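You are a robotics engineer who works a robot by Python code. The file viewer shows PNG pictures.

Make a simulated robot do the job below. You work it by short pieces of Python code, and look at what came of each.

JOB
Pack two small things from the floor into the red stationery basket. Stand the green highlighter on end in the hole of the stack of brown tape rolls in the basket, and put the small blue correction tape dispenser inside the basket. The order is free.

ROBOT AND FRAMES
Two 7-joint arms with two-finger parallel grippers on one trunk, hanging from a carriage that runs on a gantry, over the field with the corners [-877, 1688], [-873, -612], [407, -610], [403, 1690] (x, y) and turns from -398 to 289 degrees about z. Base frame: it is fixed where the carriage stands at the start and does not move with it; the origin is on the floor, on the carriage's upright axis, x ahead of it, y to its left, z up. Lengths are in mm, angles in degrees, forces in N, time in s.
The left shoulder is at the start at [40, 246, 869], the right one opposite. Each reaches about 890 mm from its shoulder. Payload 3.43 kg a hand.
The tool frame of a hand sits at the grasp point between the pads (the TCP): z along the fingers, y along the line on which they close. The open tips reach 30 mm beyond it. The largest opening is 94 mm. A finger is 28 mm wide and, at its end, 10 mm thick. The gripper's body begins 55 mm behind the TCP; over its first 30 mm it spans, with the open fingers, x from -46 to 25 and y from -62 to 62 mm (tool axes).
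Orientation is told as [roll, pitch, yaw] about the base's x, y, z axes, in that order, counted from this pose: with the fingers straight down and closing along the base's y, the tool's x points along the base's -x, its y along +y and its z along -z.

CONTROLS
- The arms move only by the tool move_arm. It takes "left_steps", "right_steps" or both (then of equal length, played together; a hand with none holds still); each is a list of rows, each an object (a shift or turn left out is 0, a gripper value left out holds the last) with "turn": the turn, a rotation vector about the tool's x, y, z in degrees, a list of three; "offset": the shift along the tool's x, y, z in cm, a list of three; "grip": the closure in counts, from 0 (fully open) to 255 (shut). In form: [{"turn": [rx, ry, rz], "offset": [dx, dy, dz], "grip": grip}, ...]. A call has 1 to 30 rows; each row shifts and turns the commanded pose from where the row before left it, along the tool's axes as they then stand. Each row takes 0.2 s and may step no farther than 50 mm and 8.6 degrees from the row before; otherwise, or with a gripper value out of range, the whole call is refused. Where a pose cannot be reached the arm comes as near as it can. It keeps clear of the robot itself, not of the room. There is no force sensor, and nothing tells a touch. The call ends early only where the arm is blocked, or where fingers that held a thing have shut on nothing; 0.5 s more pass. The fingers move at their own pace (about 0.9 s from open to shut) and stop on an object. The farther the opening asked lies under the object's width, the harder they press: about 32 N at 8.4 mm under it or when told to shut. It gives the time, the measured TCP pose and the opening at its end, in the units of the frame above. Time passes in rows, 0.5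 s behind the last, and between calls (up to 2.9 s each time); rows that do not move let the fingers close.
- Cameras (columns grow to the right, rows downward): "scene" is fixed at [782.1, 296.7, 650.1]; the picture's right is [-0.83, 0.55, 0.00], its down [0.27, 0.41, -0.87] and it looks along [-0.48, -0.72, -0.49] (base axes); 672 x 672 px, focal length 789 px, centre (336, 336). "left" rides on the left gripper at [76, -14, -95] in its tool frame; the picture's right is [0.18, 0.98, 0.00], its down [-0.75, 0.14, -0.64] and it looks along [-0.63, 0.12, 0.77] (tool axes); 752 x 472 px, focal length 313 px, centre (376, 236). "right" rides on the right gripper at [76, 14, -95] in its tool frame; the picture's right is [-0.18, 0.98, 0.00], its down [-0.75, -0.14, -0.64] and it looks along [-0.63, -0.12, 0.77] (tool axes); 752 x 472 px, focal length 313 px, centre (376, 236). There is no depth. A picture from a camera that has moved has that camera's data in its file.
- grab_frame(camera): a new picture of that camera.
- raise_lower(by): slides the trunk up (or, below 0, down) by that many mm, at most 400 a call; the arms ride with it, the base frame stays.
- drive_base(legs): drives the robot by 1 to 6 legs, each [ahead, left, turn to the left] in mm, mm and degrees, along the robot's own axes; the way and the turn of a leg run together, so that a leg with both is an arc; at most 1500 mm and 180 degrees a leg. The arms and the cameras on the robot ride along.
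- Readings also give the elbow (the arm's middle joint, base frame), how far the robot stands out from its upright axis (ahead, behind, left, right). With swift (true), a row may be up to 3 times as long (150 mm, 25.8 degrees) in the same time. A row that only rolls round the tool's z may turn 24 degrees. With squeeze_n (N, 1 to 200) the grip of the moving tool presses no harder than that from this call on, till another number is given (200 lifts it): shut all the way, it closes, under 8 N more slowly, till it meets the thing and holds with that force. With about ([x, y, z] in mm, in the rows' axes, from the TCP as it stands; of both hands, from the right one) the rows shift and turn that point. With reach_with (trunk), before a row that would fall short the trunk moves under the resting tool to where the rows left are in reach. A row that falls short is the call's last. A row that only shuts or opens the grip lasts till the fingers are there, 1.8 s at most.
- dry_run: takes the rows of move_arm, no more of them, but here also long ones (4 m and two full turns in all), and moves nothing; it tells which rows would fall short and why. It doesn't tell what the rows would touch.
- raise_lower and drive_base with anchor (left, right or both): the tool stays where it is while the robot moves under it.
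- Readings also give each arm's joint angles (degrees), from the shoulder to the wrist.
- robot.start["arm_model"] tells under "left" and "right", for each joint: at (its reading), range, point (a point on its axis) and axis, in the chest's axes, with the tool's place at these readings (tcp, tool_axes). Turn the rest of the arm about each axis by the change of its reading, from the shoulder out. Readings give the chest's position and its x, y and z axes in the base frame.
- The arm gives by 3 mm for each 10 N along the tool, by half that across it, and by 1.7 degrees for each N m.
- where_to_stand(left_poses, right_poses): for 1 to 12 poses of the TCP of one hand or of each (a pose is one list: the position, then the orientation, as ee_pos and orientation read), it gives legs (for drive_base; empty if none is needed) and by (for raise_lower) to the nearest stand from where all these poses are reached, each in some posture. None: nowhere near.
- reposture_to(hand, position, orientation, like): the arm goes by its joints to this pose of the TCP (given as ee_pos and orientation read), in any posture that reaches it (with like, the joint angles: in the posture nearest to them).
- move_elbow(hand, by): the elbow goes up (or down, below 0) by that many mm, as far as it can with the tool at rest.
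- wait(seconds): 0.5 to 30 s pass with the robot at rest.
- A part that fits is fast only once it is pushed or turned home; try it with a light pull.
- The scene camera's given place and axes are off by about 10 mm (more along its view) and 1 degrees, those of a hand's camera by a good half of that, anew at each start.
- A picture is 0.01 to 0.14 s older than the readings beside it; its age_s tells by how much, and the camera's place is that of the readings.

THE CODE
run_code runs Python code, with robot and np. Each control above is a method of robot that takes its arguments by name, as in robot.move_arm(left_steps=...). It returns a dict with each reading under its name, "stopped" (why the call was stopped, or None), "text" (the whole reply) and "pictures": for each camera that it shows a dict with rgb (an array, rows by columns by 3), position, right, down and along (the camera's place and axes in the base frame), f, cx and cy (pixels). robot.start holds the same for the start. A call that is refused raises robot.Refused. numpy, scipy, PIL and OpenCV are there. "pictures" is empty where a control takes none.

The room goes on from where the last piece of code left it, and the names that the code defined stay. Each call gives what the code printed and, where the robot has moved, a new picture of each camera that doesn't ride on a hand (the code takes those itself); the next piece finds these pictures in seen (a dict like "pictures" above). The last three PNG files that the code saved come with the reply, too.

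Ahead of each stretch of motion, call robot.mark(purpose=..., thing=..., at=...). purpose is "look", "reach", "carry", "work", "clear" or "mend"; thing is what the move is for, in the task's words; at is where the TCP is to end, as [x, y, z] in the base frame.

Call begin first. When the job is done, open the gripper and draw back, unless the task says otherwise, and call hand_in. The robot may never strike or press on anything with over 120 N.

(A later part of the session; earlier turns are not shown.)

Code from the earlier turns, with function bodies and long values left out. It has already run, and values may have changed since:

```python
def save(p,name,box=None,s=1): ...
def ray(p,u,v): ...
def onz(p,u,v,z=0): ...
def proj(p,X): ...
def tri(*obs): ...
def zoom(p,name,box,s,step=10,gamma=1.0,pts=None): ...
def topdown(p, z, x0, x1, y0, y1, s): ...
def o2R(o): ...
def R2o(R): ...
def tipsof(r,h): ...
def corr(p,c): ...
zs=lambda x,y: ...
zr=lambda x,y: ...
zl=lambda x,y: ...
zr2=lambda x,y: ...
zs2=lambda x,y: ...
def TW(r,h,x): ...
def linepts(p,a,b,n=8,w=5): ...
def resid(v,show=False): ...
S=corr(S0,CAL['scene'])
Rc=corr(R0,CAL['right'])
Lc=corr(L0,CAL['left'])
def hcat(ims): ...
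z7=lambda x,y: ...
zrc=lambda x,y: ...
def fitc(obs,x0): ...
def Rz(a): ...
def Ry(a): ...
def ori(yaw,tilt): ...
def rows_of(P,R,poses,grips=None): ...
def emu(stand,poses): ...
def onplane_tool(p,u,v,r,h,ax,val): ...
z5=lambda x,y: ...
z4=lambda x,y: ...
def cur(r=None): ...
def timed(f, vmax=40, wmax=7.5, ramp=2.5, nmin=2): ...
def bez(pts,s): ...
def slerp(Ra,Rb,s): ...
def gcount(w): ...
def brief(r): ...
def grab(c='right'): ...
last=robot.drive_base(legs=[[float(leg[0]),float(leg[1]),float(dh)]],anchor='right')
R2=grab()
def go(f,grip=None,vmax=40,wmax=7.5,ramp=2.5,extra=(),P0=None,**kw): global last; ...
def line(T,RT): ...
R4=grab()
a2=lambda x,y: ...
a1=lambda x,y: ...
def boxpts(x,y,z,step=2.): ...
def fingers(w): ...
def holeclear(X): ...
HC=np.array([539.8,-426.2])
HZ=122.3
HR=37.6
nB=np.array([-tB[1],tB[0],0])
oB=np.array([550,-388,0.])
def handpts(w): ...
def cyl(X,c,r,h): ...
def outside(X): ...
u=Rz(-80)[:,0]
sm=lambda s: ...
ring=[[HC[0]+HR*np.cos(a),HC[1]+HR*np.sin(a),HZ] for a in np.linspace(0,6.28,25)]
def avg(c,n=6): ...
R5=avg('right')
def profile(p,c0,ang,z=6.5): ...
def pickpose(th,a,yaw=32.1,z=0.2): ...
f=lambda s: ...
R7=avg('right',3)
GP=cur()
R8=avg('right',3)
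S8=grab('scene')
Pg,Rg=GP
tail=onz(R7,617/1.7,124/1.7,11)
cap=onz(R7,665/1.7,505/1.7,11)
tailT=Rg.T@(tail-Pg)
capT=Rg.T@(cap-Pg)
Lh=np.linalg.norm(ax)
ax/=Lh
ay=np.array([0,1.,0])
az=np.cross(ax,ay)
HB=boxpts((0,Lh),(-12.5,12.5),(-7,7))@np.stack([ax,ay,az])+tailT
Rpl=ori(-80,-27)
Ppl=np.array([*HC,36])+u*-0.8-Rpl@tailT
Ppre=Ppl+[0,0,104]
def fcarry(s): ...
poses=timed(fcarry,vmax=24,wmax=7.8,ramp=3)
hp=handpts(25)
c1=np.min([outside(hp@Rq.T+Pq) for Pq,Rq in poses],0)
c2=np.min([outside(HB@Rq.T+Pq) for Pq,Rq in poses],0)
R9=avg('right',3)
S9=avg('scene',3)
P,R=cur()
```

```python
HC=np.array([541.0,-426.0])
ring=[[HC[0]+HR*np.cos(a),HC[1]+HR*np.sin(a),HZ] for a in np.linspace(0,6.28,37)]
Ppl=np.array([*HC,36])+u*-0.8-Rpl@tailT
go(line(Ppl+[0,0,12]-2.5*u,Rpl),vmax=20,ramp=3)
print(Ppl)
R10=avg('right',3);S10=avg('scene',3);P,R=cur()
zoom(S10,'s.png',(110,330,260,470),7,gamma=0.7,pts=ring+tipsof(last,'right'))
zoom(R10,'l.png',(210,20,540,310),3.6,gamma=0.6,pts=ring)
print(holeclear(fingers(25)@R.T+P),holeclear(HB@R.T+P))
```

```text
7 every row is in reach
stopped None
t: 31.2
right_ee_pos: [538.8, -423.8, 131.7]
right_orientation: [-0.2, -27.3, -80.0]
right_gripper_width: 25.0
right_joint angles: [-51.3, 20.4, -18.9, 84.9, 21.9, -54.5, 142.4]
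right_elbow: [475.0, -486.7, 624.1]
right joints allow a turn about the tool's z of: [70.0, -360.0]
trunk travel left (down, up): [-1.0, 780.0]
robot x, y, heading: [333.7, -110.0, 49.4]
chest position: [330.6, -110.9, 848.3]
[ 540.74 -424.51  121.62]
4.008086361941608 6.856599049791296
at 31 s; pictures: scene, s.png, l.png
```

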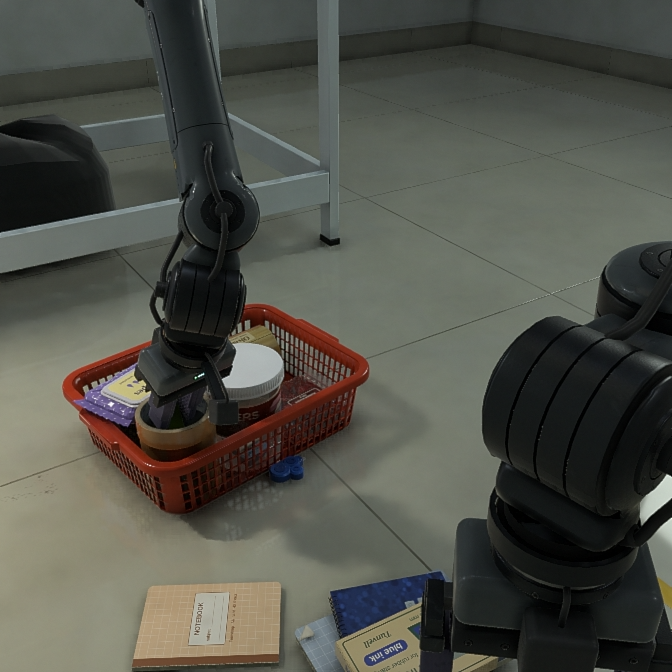

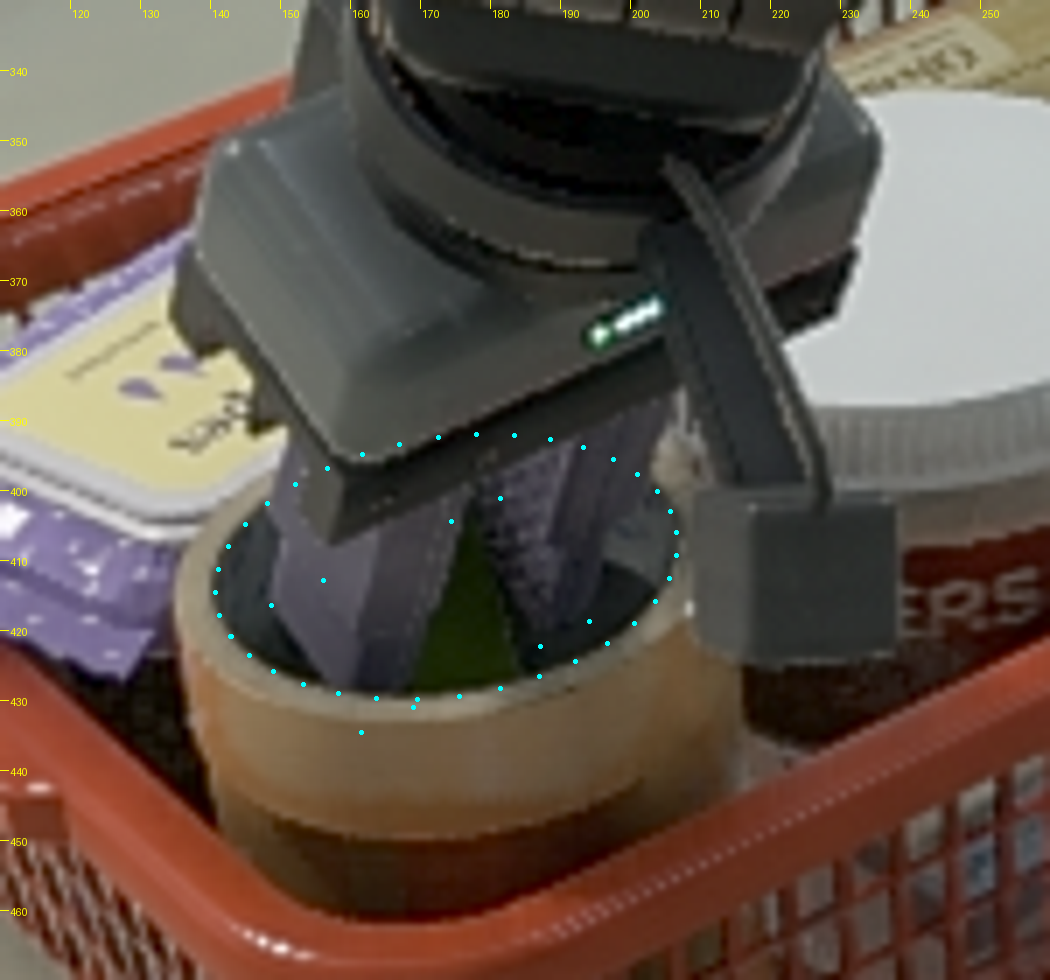

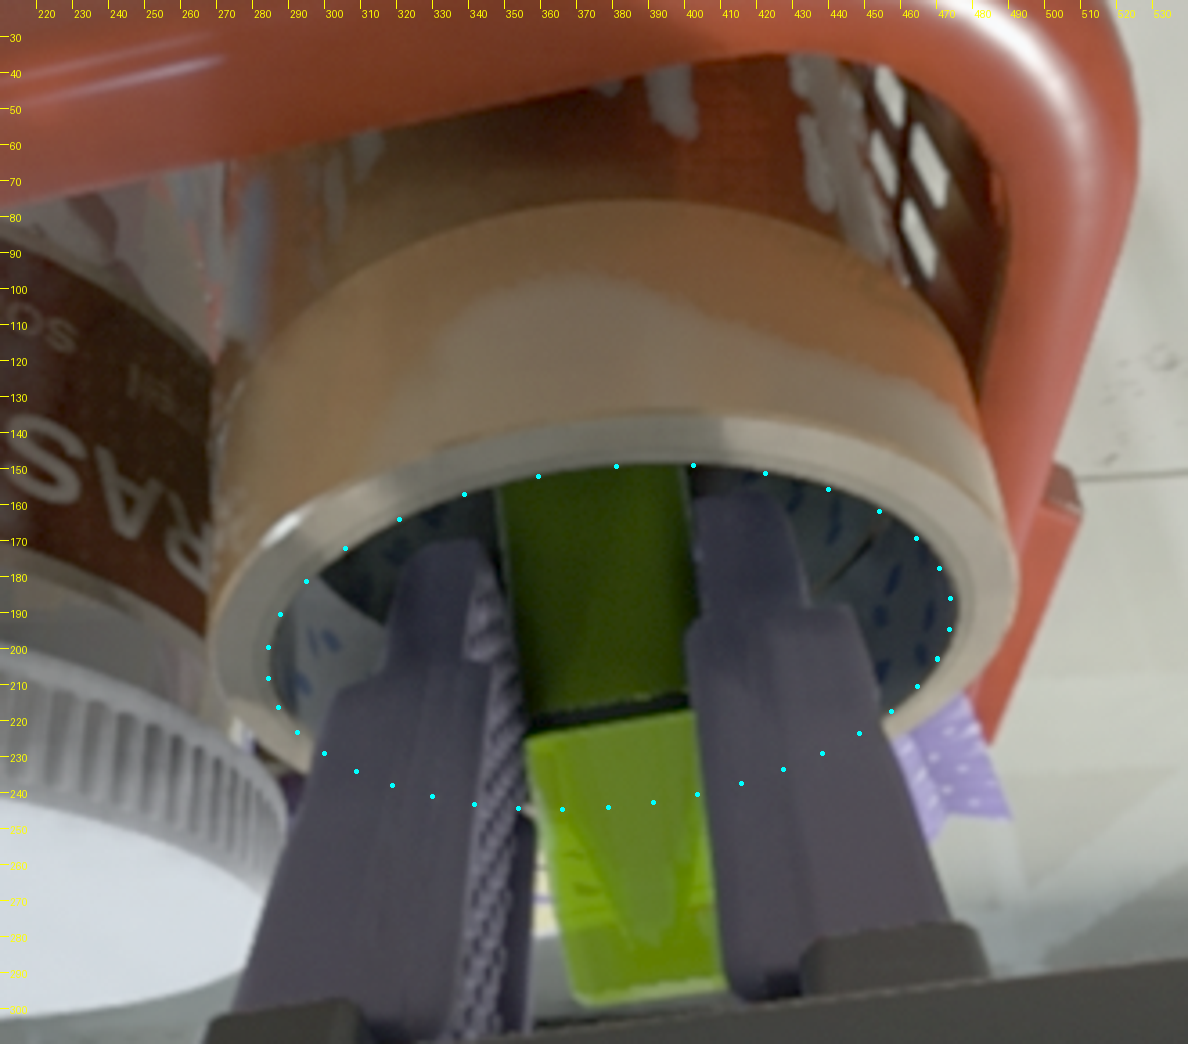

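```python
go(line(Ppl+[0.4,0,-0.5],Rpl),vmax=6,ramp=2)
P,R=cur();c=(holeclear(fingers(29)@R.T+P),holeclear(HB@R.T+P));print(c,P+R@tailT)
if min(c)>1:
    robot.mark(purpose='clear',thing='green highlighter',at=[float(x) for x in P+[-4,22,60]])
    last=robot.move_arm(right_steps=[{'grip':gcount(29)}]);brief(last)
R11=avg('right',3);S11=avg('scene',3)
zoom(S11,'s.png',(110,330,260,470),7,gamma=0.6,pts=ring)
zoom(R11,'l.png',(210,20,540,310),3.6,gamma=0.6,pts=ring)
```

```text
3 every row is in reach
stopped None
t: 32.0
right_ee_pos: [542.2, -423.8, 121.3]
right_orientation: [0.1, -26.9, -80.3]
right_gripper_width: 25.0
right_joint angles: [-49.8, 19.5, -18.5, 82.0, 21.1, -52.7, 142.6]
right_elbow: [475.5, -482.2, 615.4]
right joints allow a turn about the tool's z of: [70.0, -360.0]
trunk travel left (down, up): [-1.0, 780.0]
robot x, y, heading: [333.7, -109.9, 49.4]
chest position: [330.7, -110.6, 848.3]
(np.float64(1.2082301961307422), np.float64(3.9597880937190717)) [ 542.43 -424.34   35.68]
stopped None
t: 32.8
right_ee_pos: [542.3, -424.1, 121.3]
right_orientation: [0.1, -26.9, -80.3]
right_gripper_width: 29.1
right_joint angles: [-49.8, 19.5, -18.5, 82.0, 21.0, -52.7, 142.6]
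right_elbow: [475.5, -482.2, 615.4]
right joints allow a turn about the tool's z of: [70.0, -360.0]
trunk travel left (down, up): [-1.0, 780.0]
robot x, y, heading: [333.7, -109.9, 49.4]
chest position: [330.7, -110.8, 848.3]
at 33 s; pictures: scene, s.png, l.png
```

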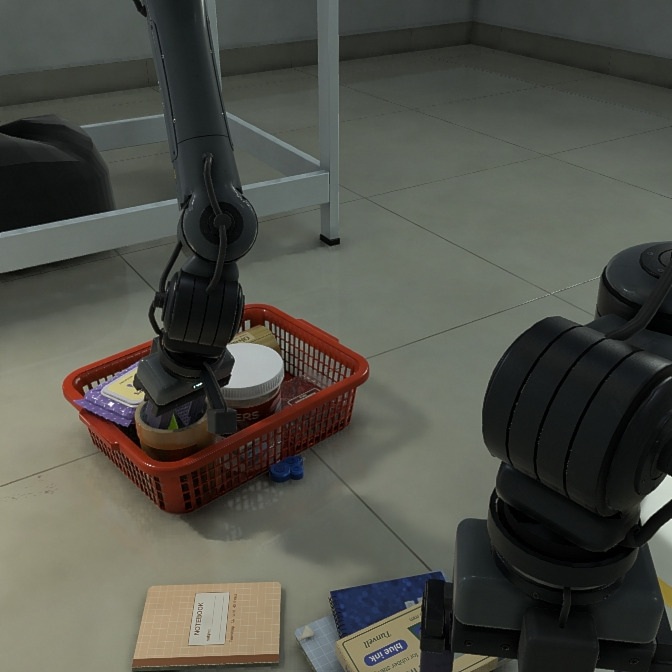

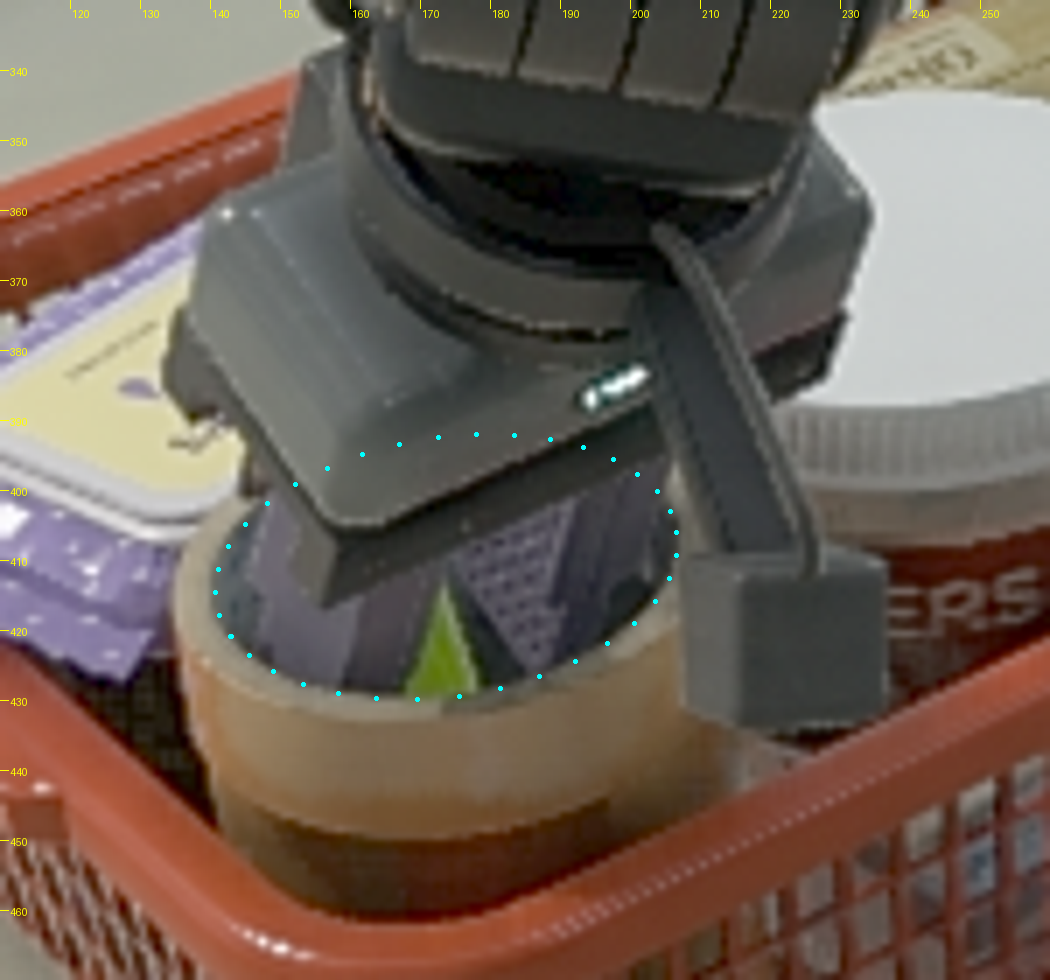

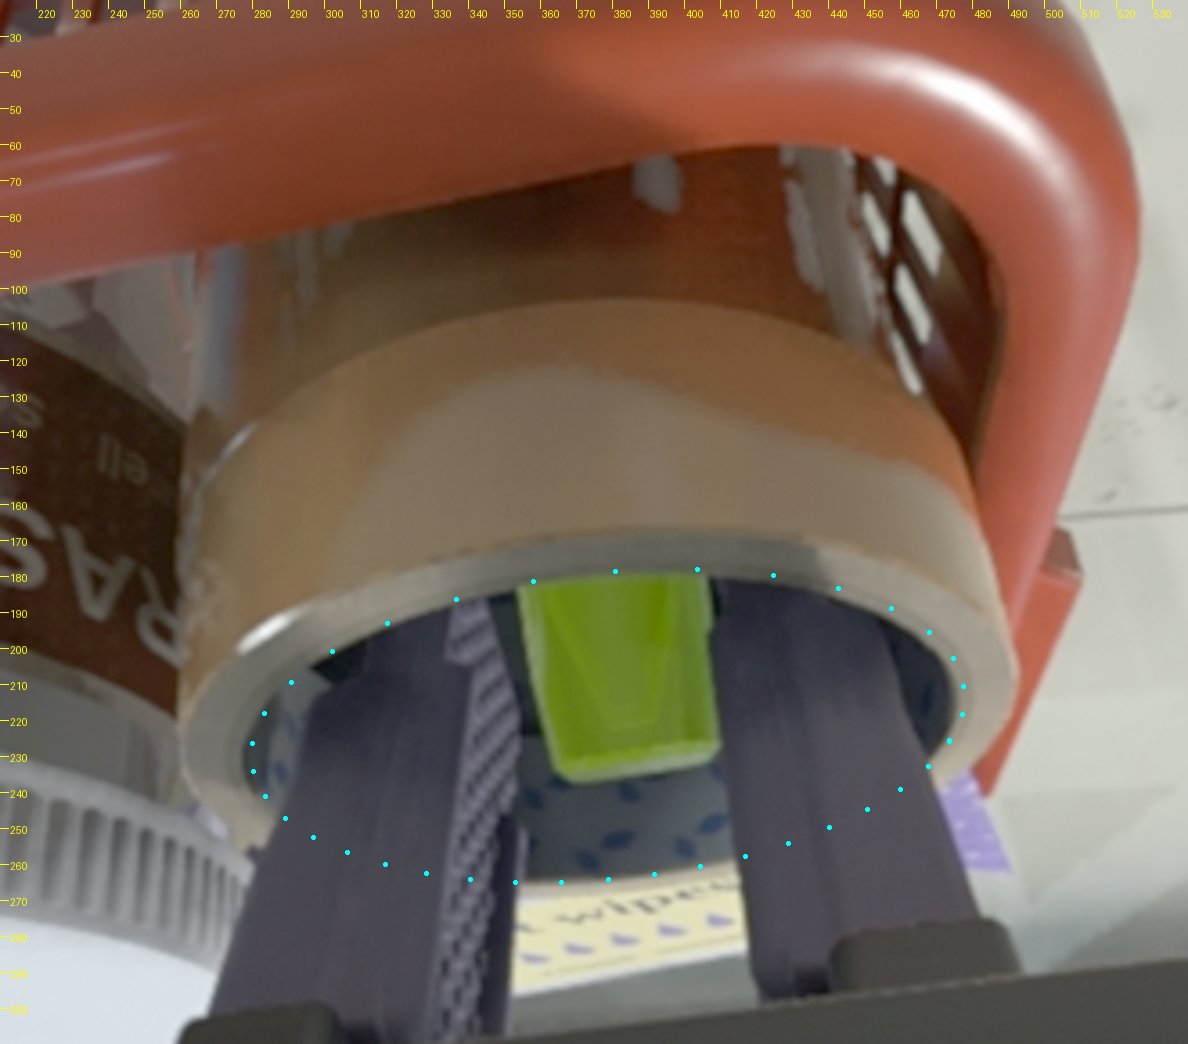

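```python
print('cap top',onplane_tool(R11,210+640/3.6,20+758/3.6,last,'right',1,0.5))
zoom(R7,'r.png',(0,0,400,400),3.2,step=20,gamma=0.6)
save(R5,'l.png',(0,0,440,440),3)
topdown(Rc,34.7,260,460,-600,-380,5).save('s.png')
for n,p in dict(R7=R7,R5=R5,R2=R2,Lc=Lc,S=S,Rc=Rc,R9=R9,R10=R10).items(): print(n,p['position'])
```

```text
cap top [-10.5    0.5   11.76]
R7 [ 429.57 -302.13  150.09]
R5 [ 444.68 -284.48  260.19]
R2 [ 446.45 -298.85  261.26]
Lc [247.01 -18.88 381.26]
S [785.27 305.72 653.84]
Rc [ 240.2  -412.71  375.34]
R9 [ 532.52 -314.77  276.3 ]
R10 [ 534.52 -313.06  183.11]
at 33 s; pictures: r.png, l.png, s.png
```

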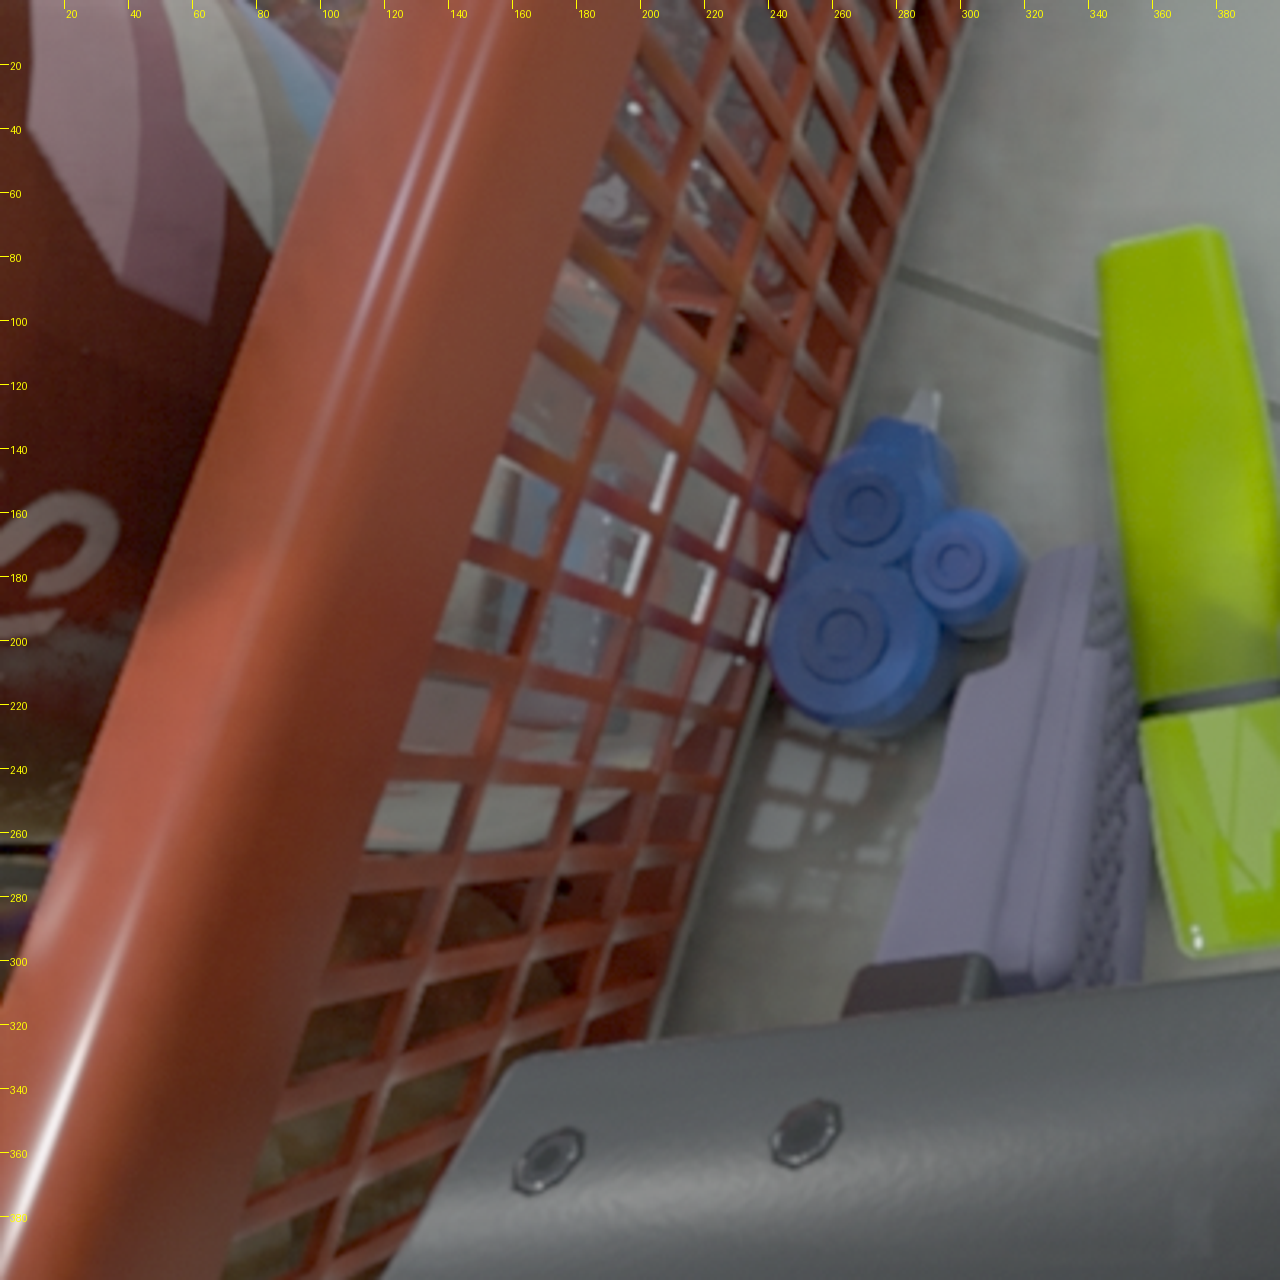

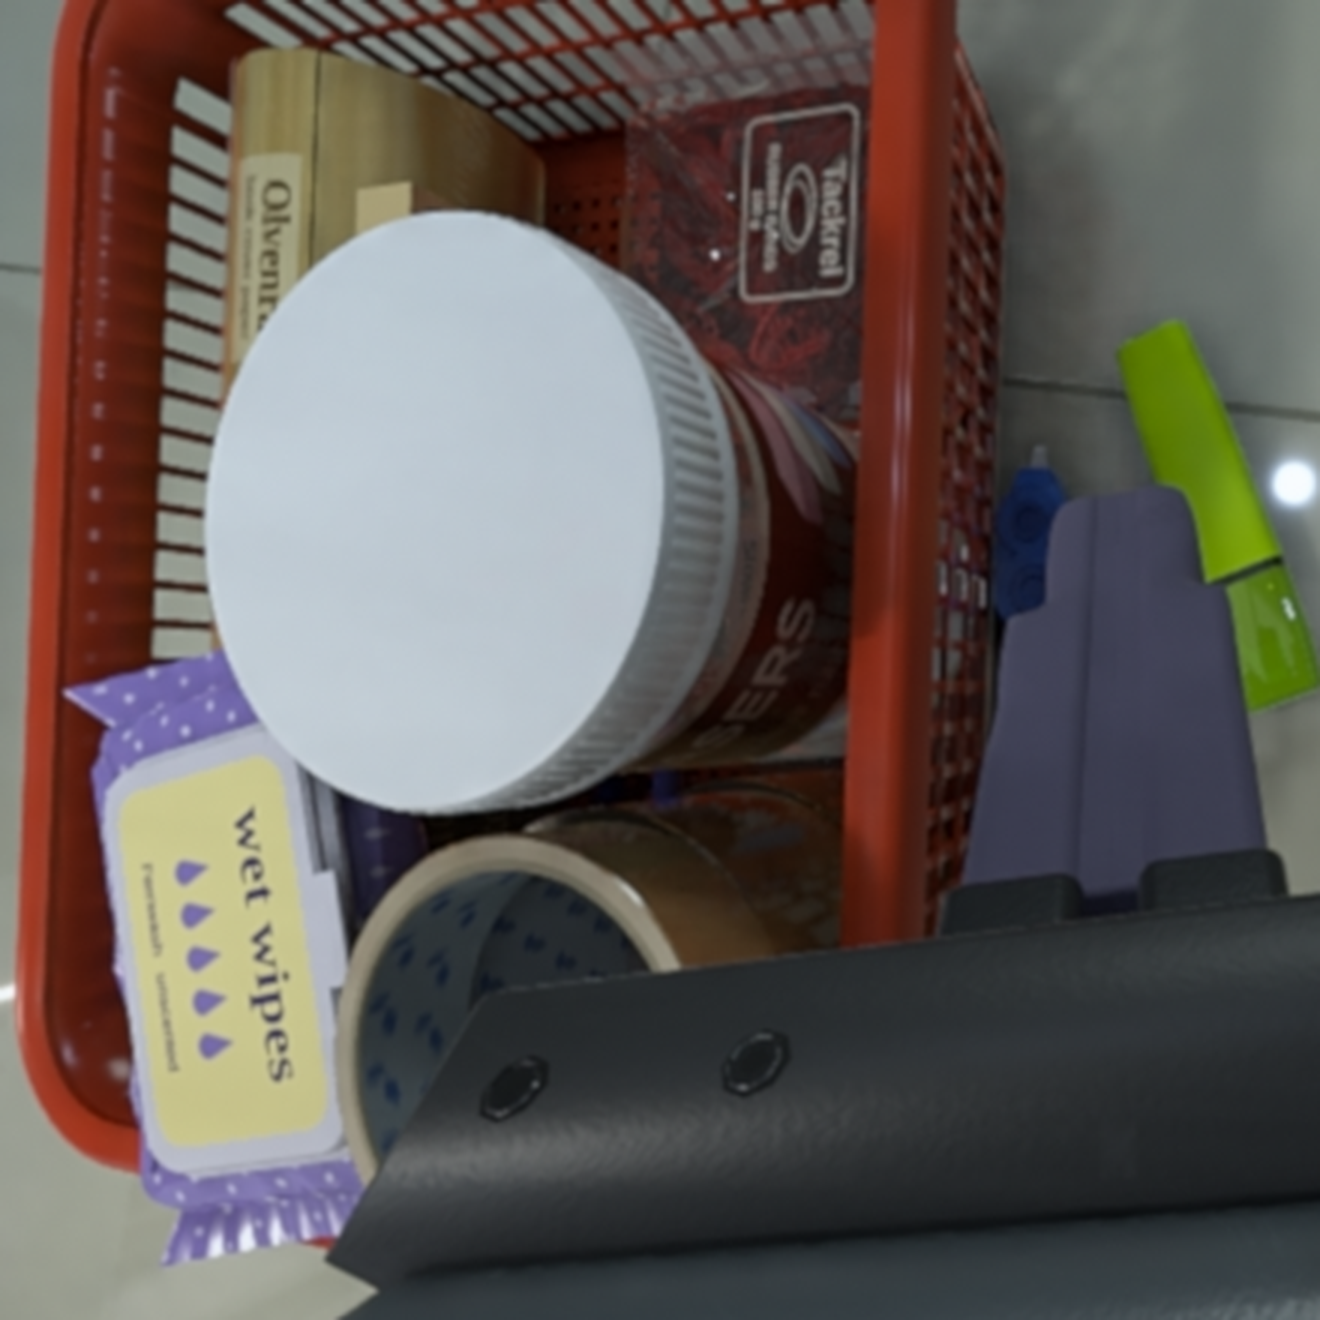

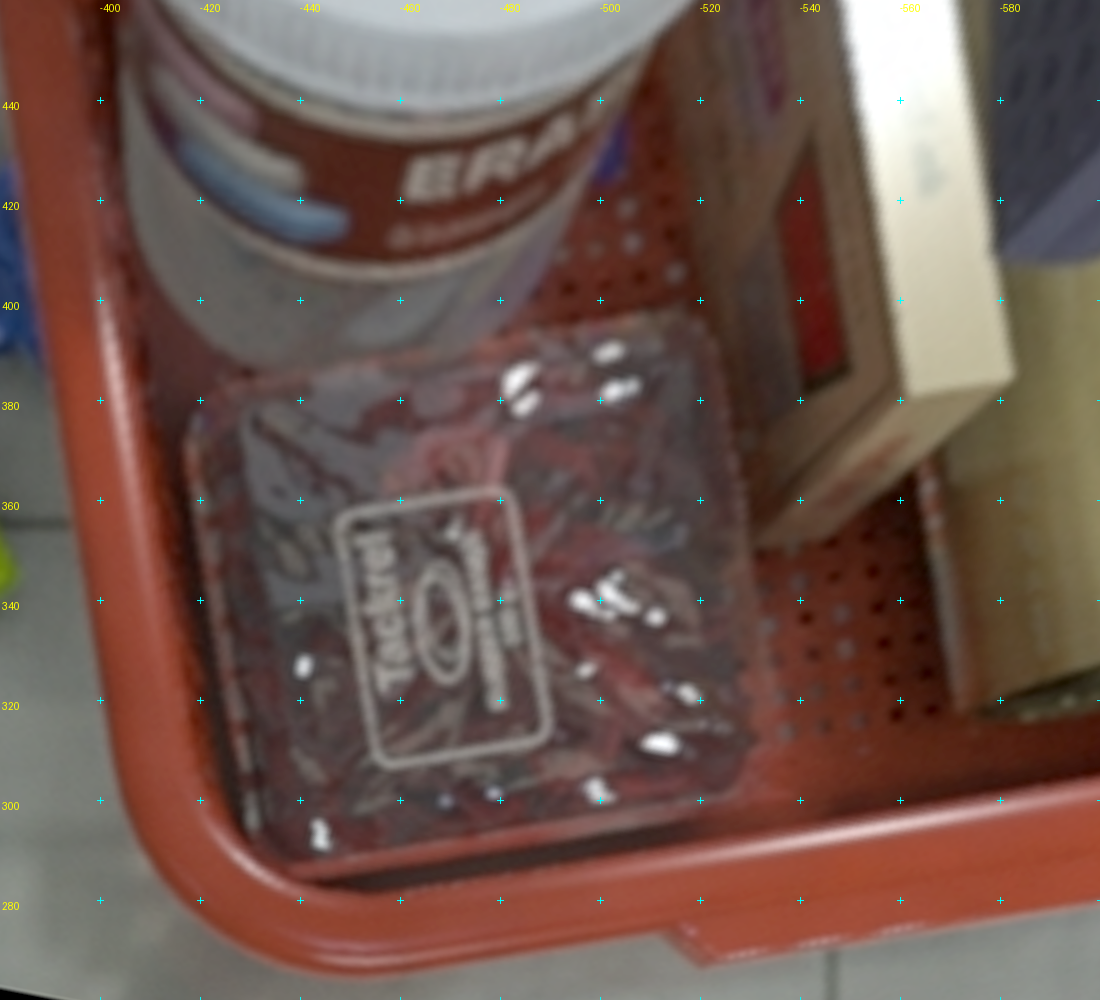

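```python
import itertools
def sec(p,u_,v_):
    o,d=ray(p,u_,v_);return np.array([(o-oB)@nB,o[2]]),np.array([d@nB,d[2]])
def dat(p,u_,v_,z):
    X=onz(p,u_,v_,z);return round(float((X-oB)@nB),1),round(float(X[0]))
r7=lambda x,y:(R7,x/3.2,y/3.2);r5=lambda x,y:(R5,x/3,y/3)
print('base edge');
for q in [r7(962,5),r7(880,285),r7(650,1035),r5(1006,190),r5(1001,375),(S,255+54,435+13),(S,255+2,435+41),z7(600,920)]: print([dat(*q,z) for z in(0,2,4)])
print('rim lower outer edge')
for q in [r7(641,5),r7(466,540),r7(222,1270),r5(957,30),r5(922,930),z7(700,577),zrc(1050,360),zrc(1160,720)]: print([dat(*q,z) for z in(75,80,85,90)])
print('rim top inner edge')
for q in [r7(369,5),r7(180,480),r7(5,985),r5(875,10),r5(841,940),z7(700,452),zrc(980,340)]: print([dat(*q,z) for z in(85,90,95,100)])
lid2=[r5(207,520),r5(270,360),r5(450,211),r5(600,290),r5(665,480),r5(600,690),r5(430,810),r5(270,740),zs2(472,262),zs2(600,190),zs2(729,255),zs2(600,330),zrc(732,820),zrc(920,676),zrc(1108,820),zrc(920,961)]
print(fitc(lid2,[440,-450,130,50]));print(fitc(lid2[:12],[440,-450,130,50]));print(fitc(lid2[:8]+lid2[12:],[440,-450,130,50]))
for n,q,z in[('big',r7(843,635),13),('mid',r7(866,506),13),('small',r7(957,563),13),('tip',r7(929,390),6),('tip9',r7(929,390),9),('nose',r7(897,421),12)]: print(n,onz(*q,z),dat(*q,z))
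print('tip',tri(r7(929,390),r5(1040,446),(R4,230+517/8,70+193/8),(S,255+50.3,435+23.5)))
print('inkpad',tri(r5(413,183),zrc(557,541)),tri(r5(359,186),zrc(503,560)))
```

```text
base edge
[(-0.9, 318), (0.5, 320), (1.8, 321)]
[(0.6, 370), (2.0, 371), (3.4, 372)]
[(2.7, 498), (4.1, 497), (5.4, 497)]
[(1.6, 310), (2.5, 311), (3.4, 312)]
[(2.6, 365), (3.5, 365), (4.4, 366)]
[(0.1, 368), (2.1, 370), (4.1, 371)]
[(-0.1, 453), (1.9, 454), (3.9, 455)]
[(4.0, 531), (6.0, 532), (7.9, 532)]
rim lower outer edge
[(19.7, 383), (25.3, 386), (30.8, 389), (36.3, 392)]
[(21.0, 434), (26.5, 434), (31.9, 434), (37.4, 433)]
[(22.2, 498), (27.5, 493), (32.9, 489), (38.3, 484)]
[(22.0, 315), (24.6, 318), (27.2, 322), (29.8, 325)]
[(23.1, 508), (25.6, 507), (28.2, 505), (30.8, 503)]
[(19.5, 511), (25.0, 514), (30.4, 516), (35.9, 518)]
[(21.0, 341), (21.0, 339), (21.0, 337), (21.0, 336)]
[(24.2, 461), (24.2, 457), (24.1, 453), (24.1, 450)]
rim top inner edge
[(5.3, 397), (12.8, 399), (20.3, 402), (27.8, 404)]
[(4.3, 439), (11.9, 438), (19.5, 438), (27.0, 437)]
[(5.7, 480), (13.2, 476), (20.7, 472), (28.1, 468)]
[(7.9, 318), (11.1, 321), (14.2, 325), (17.4, 329)]
[(9.6, 512), (12.7, 510), (15.8, 508), (18.9, 506)]
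[(2.8, 502), (8.5, 504), (14.2, 507), (19.9, 509)]
[(6.0, 329), (6.2, 328), (6.5, 326), (6.8, 325)]
(array([ 435.39, -446.01,  143.7 ,   50.38]), array([ -5.92, -14.01,  -7.12,  -2.36,   2.76,   4.38,   5.23,   1.81,
        -3.6 ,  15.44,   8.85,  -6.36,   5.34,  -0.76,  -4.92,   1.23]))
(array([ 439.44, -423.18,  159.18,   45.16]), array([ -6.04, -11.12,  -4.88,  -2.49,  -0.04,  -0.23,  -0.05,  -1.96,
         5.27,  15.41,   6.16,  -0.03]))
(array([ 441.89, -452.09,  134.74,   51.91]), array([ 0.54, -3.76,  1.94,  0.98,  0.38, -1.94, -0.8 ,  0.59,  1.07,
       -0.75,  0.19,  1.54]))
big [ 427.52 -384.84   13.  ] (21.4, 428)
mid [ 408.26 -390.59   13.  ] (18.6, 408)
small [ 410.86 -373.17   13.  ] (35.5, 411)
tip [ 385.97 -393.92    6.  ] (18.7, 386)
tip9 [ 386.88 -392.01    9.  ] (20.4, 387)
nose [ 394.11 -392.72   12.  ] (18.6, 394)
tip (array([ 385.1, -395.5,    3.2]), [0.1, 0.2, 0.4, 0.5])
inkpad (array([ 359.5, -539.4,   84.2]), [0.9, 0.9]) (array([ 361.6, -556.1,   85.2]), [1.0, 1.0])
at 33 s; pictures: none, as the robot has not moved
```

```python
tB=Rz(9.6)[:,0];nB=Rz(9.6)[:,1];oB=np.array([413,-407.6,0.])
JC=np.array([441,-452.])
def outside(X):
    d=(X-oB)@nB;z=X[:,2]
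    rim=np.hypot(np.maximum(d-22.5,0),np.maximum(np.maximum(z-90,76-z),0)).min()
    wall=np.hypot(np.maximum(d-0.1*np.minimum(z,90),0),np.maximum(z-90,0)).min()
    lidc=cyl(X[z>113],JC,52.5,136) if (z>113).any() else 99
    return np.round([z.min(),rim,wall,min(cyl(X,JC,49.5,136),lidc),cyl(X,HC,46,HZ)],1)
DC=np.array([413.0,-388.3,0]);dyaw=10.8
Rd=ori(dyaw-90,-22.5)
nD=Rz(dyaw)[:,1]
A=DC+nD*10.8+[0,0,0.6]
Pd=A-Rd@np.array([14,0,30])
print('d axis',(DC-oB)@nB,Pd,outside(handpts(70)@Rd.T+Pd))
P,R=cur()
Pdp=Pd-Rd[:,2]*24+nD*4
def fgo(s): return bez([P,P+[-3,18,75],P+[-15,70,100],[425,-290,200],Pd-Rd[:,2]*100+nD*22,Pdp],s),slerp(R,Rd,sm(s))
poses=timed(fgo,vmax=32,wmax=6,ramp=3)
for i,(Pq,Rq) in enumerate(poses): print(i,Pq.round(0),outside(handpts(29 if i<3 else 70)@Rq.T+Pq),round(holeclear(fingers(29)@Rq.T+Pq),1))
print([round(holeclear(fingers(29)@fgo(s)[1].T+fgo(s)[0]),1) for s in np.linspace(0,0.35,15)])
```

```text
d axis 19.02972351546076 [ 411.25 -379.12   33.67] [ 0.6  3.9  1.9  6.7 41.2]
0 [ 542. -421.  132.] [ 98.4   8.4   8.4  23.  -23.9] 2.5
1 [ 540. -413.  151.] [118.   28.   28.   27.3  -4.3] 8.9
2 [ 531. -395.  176.] [142.8  52.8  52.8  29.8  20.5] 20.5
3 [ 515. -373.  190.] [157.3  67.3  67.7  30.8  37.5] 36.5
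4 [ 492. -351.  193.] [159.5  72.1  76.8  38.9  49. ] 49.4
5 [ 466. -335.  184.] [150.5  71.7  77.3  42.   51.7] 55.5
6 [ 442. -326.  165.] [132.1  59.9  67.1  47.2  55.7] 64.2
7 [ 423. -327.  140.] [106.7  40.7  51.4  53.2  62.4] -138.0
8 [ 412. -336.  111.] [78.3 23.2 36.8 49.6 64. ] -155.4
9 [ 408. -350.   83.] [49.9 15.3 26.7 35.6 58.6] -159.6
10 [ 408. -360.   65.] [31.7  9.6 17.8 23.8 52.4] -154.3
11 [ 409. -366.   56.] [22.8  7.6 12.9 17.9 48.9] -150.8
[np.float64(1.3), np.float64(2.5), np.float64(5.8), np.float64(8.6), np.float64(9.0), np.float64(9.4), np.float64(11.8), np.float64(16.3), np.float64(21.1), np.float64(25.3), np.float64(28.9), np.float64(31.9), np.float64(35.0), np.float64(38.4), np.float64(41.8)]
at 33 s; pictures: none, as the robot has not moved
```

```python
robot.mark(purpose='reach',thing='blue correction tape dispenser',at=[float(x) for x in Pd])
go(fgo,grip=lambda i,n,p:gcount(29) if i<3 else gcount(72),vmax=32,wmax=6,ramp=3)
print(Pdp)
R12=avg('right',3);S12=avg('scene',3);P,R=cur()
save(R12,'r.png',None,1.7)
tD=Rz(dyaw)[:,0]
pts=[DC+tD*s+[0,0,z] for s in(-27.6,27.6) for z in(0,12)]+[oB+tB*s for s in(-50,-35,35,50)]+[[428,-385,13],[408.7,-390.2,13],[411.2,-373.2,13]]
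zoom(R12,'l.png',(270,70,480,240),5.5,gamma=0.6,pts=pts)
zoom(S12,'s.png',(110,330,380,520),4.5,gamma=0.6)
```

```text
12 every row is in reach
stopped None
t: 35.7
right_ee_pos: [406.9, -365.7, 56.8]
right_orientation: [-0.1, -22.5, -79.2]
right_gripper_width: 71.4
right_joint angles: [-38.4, 7.6, -36.7, 57.6, 29.7, -40.9, 149.9]
right_elbow: [442.7, -403.2, 566.3]
right joints allow a turn about the tool's z of: [50.0, -360.0]
trunk travel left (down, up): [-1.0, 780.0]
robot x, y, heading: [333.7, -109.9, 49.4]
chest position: [331.5, -111.0, 848.3]
[ 408.78 -366.17   55.85]
at 36 s; pictures: scene, r.png, l.png, s.png
```

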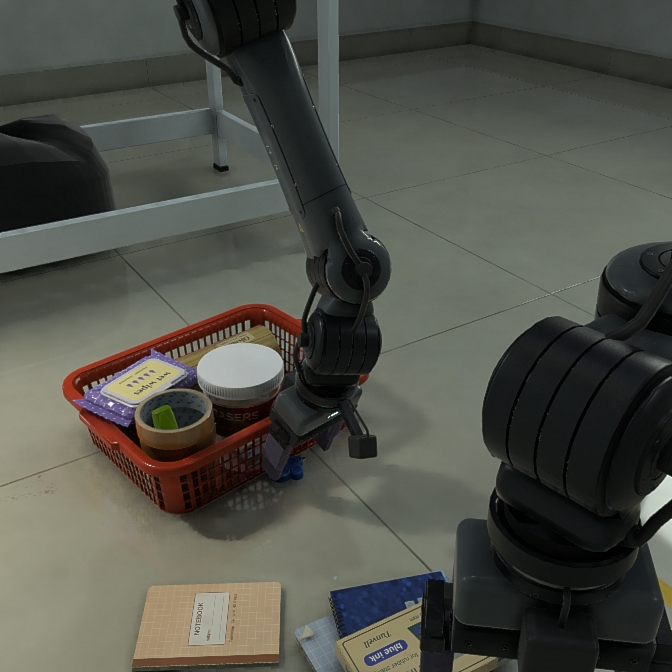

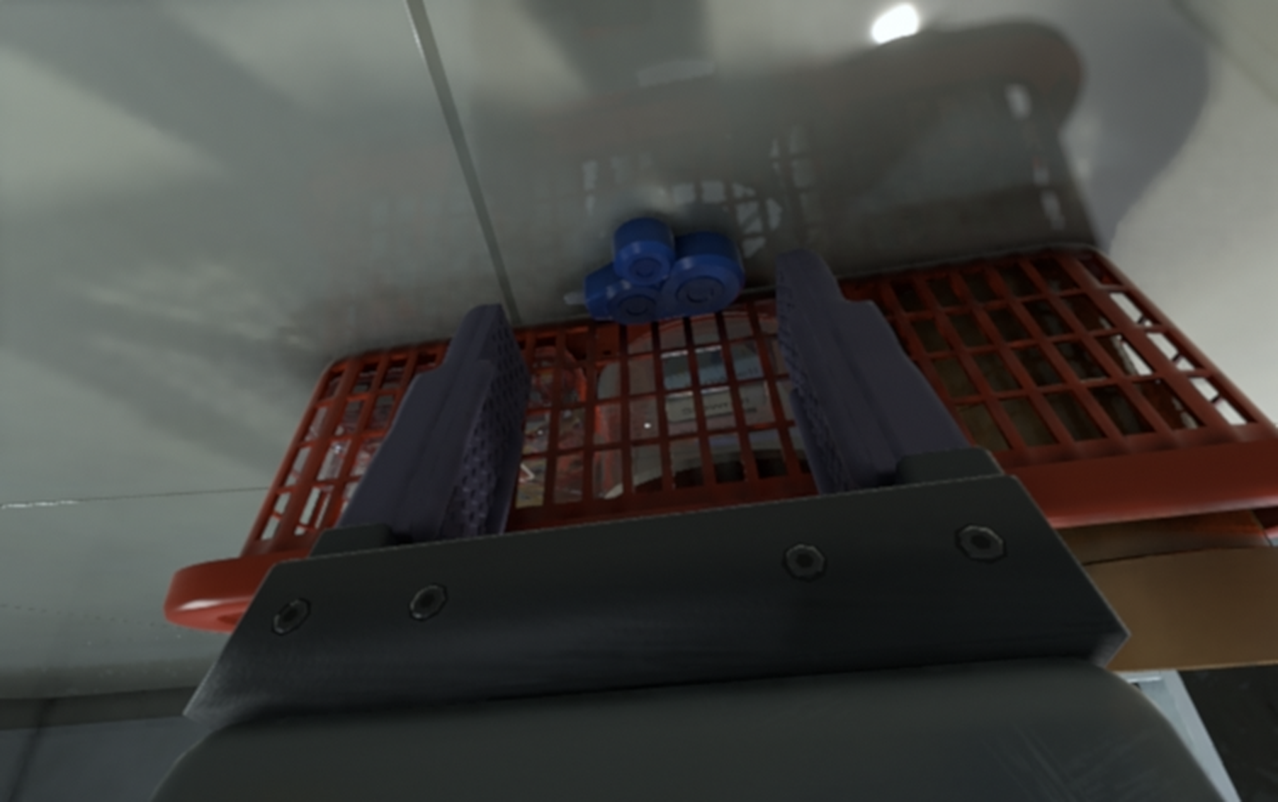

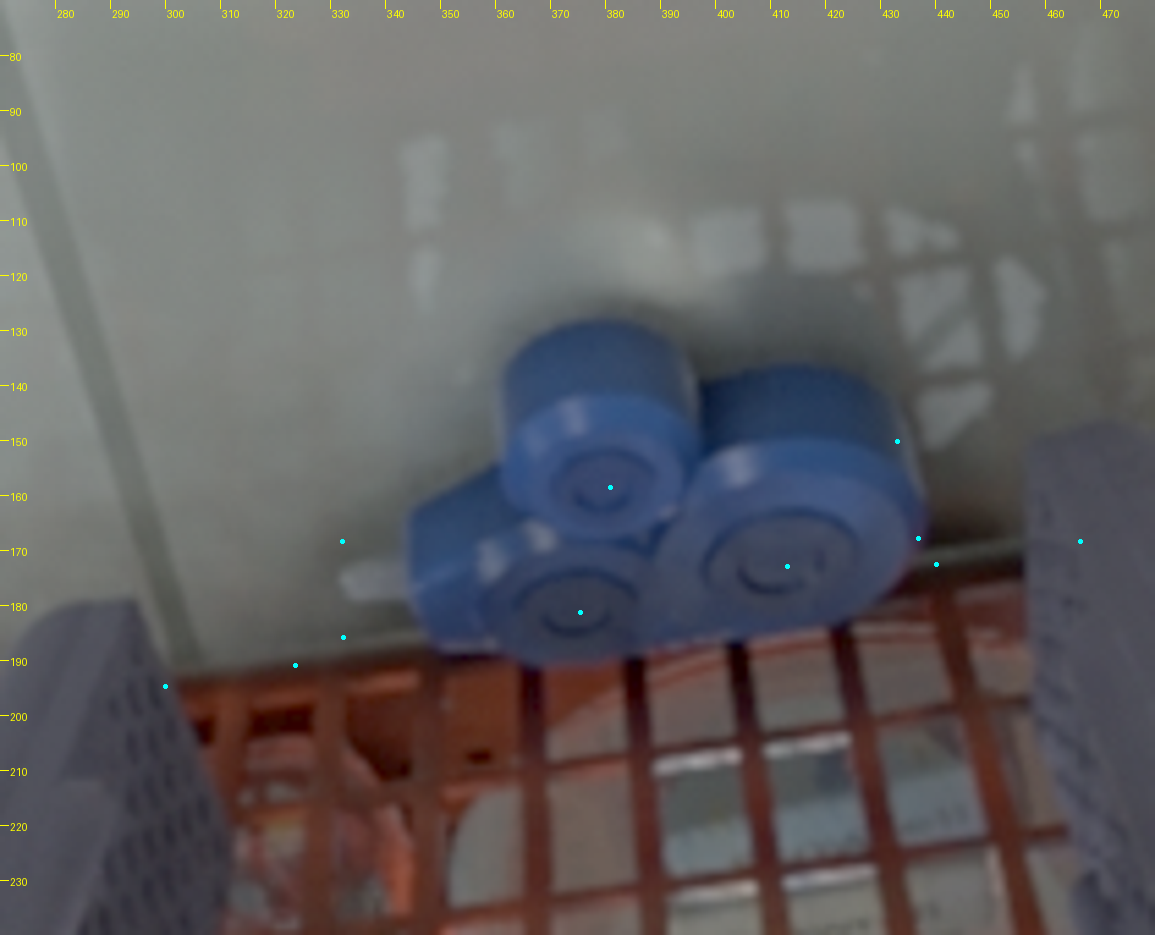

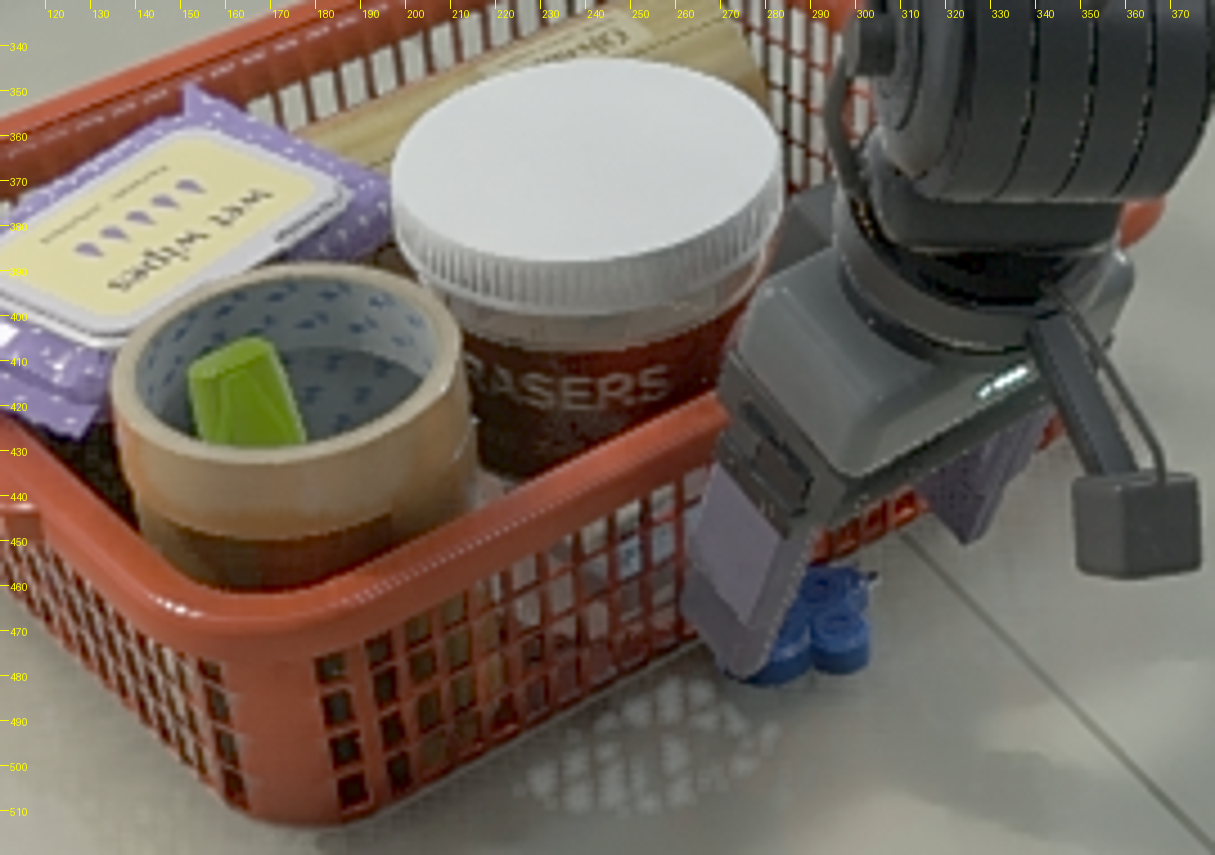

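```python
go(line(Pd+[-0.4,0,-0.5],Rd),grip=gcount(68),vmax=9,ramp=2,extra=[{},{'grip':255}])
print(Pd)
R13=avg('right',3);S13=avg('scene',3);P,R=cur();GD=cur()
print('low corner',P+R@np.array([14,0,30]),outside(handpts(last['right_gripper_width'])@R.T+P))
zoom(R13,'l.png',(270,90,480,260),5.5,gamma=0.55,pts=pts)
zoom(S13,'s.png',(110,330,380,520),4.5,gamma=0.6)
```

```text
7 every row is in reach
stopped None
t: 38.1
right_ee_pos: [410.8, -378.5, 33.3]
right_orientation: [0.0, -22.0, -78.9]
right_gripper_width: 55.5
right_joint angles: [-35.6, 4.1, -31.2, 48.0, 27.1, -33.7, 147.8]
right_elbow: [437.5, -375.4, 558.5]
right joints allow a turn about the tool's z of: [50.0, -360.0]
trunk travel left (down, up): [-1.0, 780.0]
robot x, y, heading: [333.7, -110.0, 49.4]
chest position: [331.4, -110.6, 848.4]
[ 411.25 -379.12   33.67]
low corner [ 410.46 -376.79    0.24] [ 0.2  4.3  2.8  5.6 48.2]
at 38 s; pictures: scene, l.png, s.png
```

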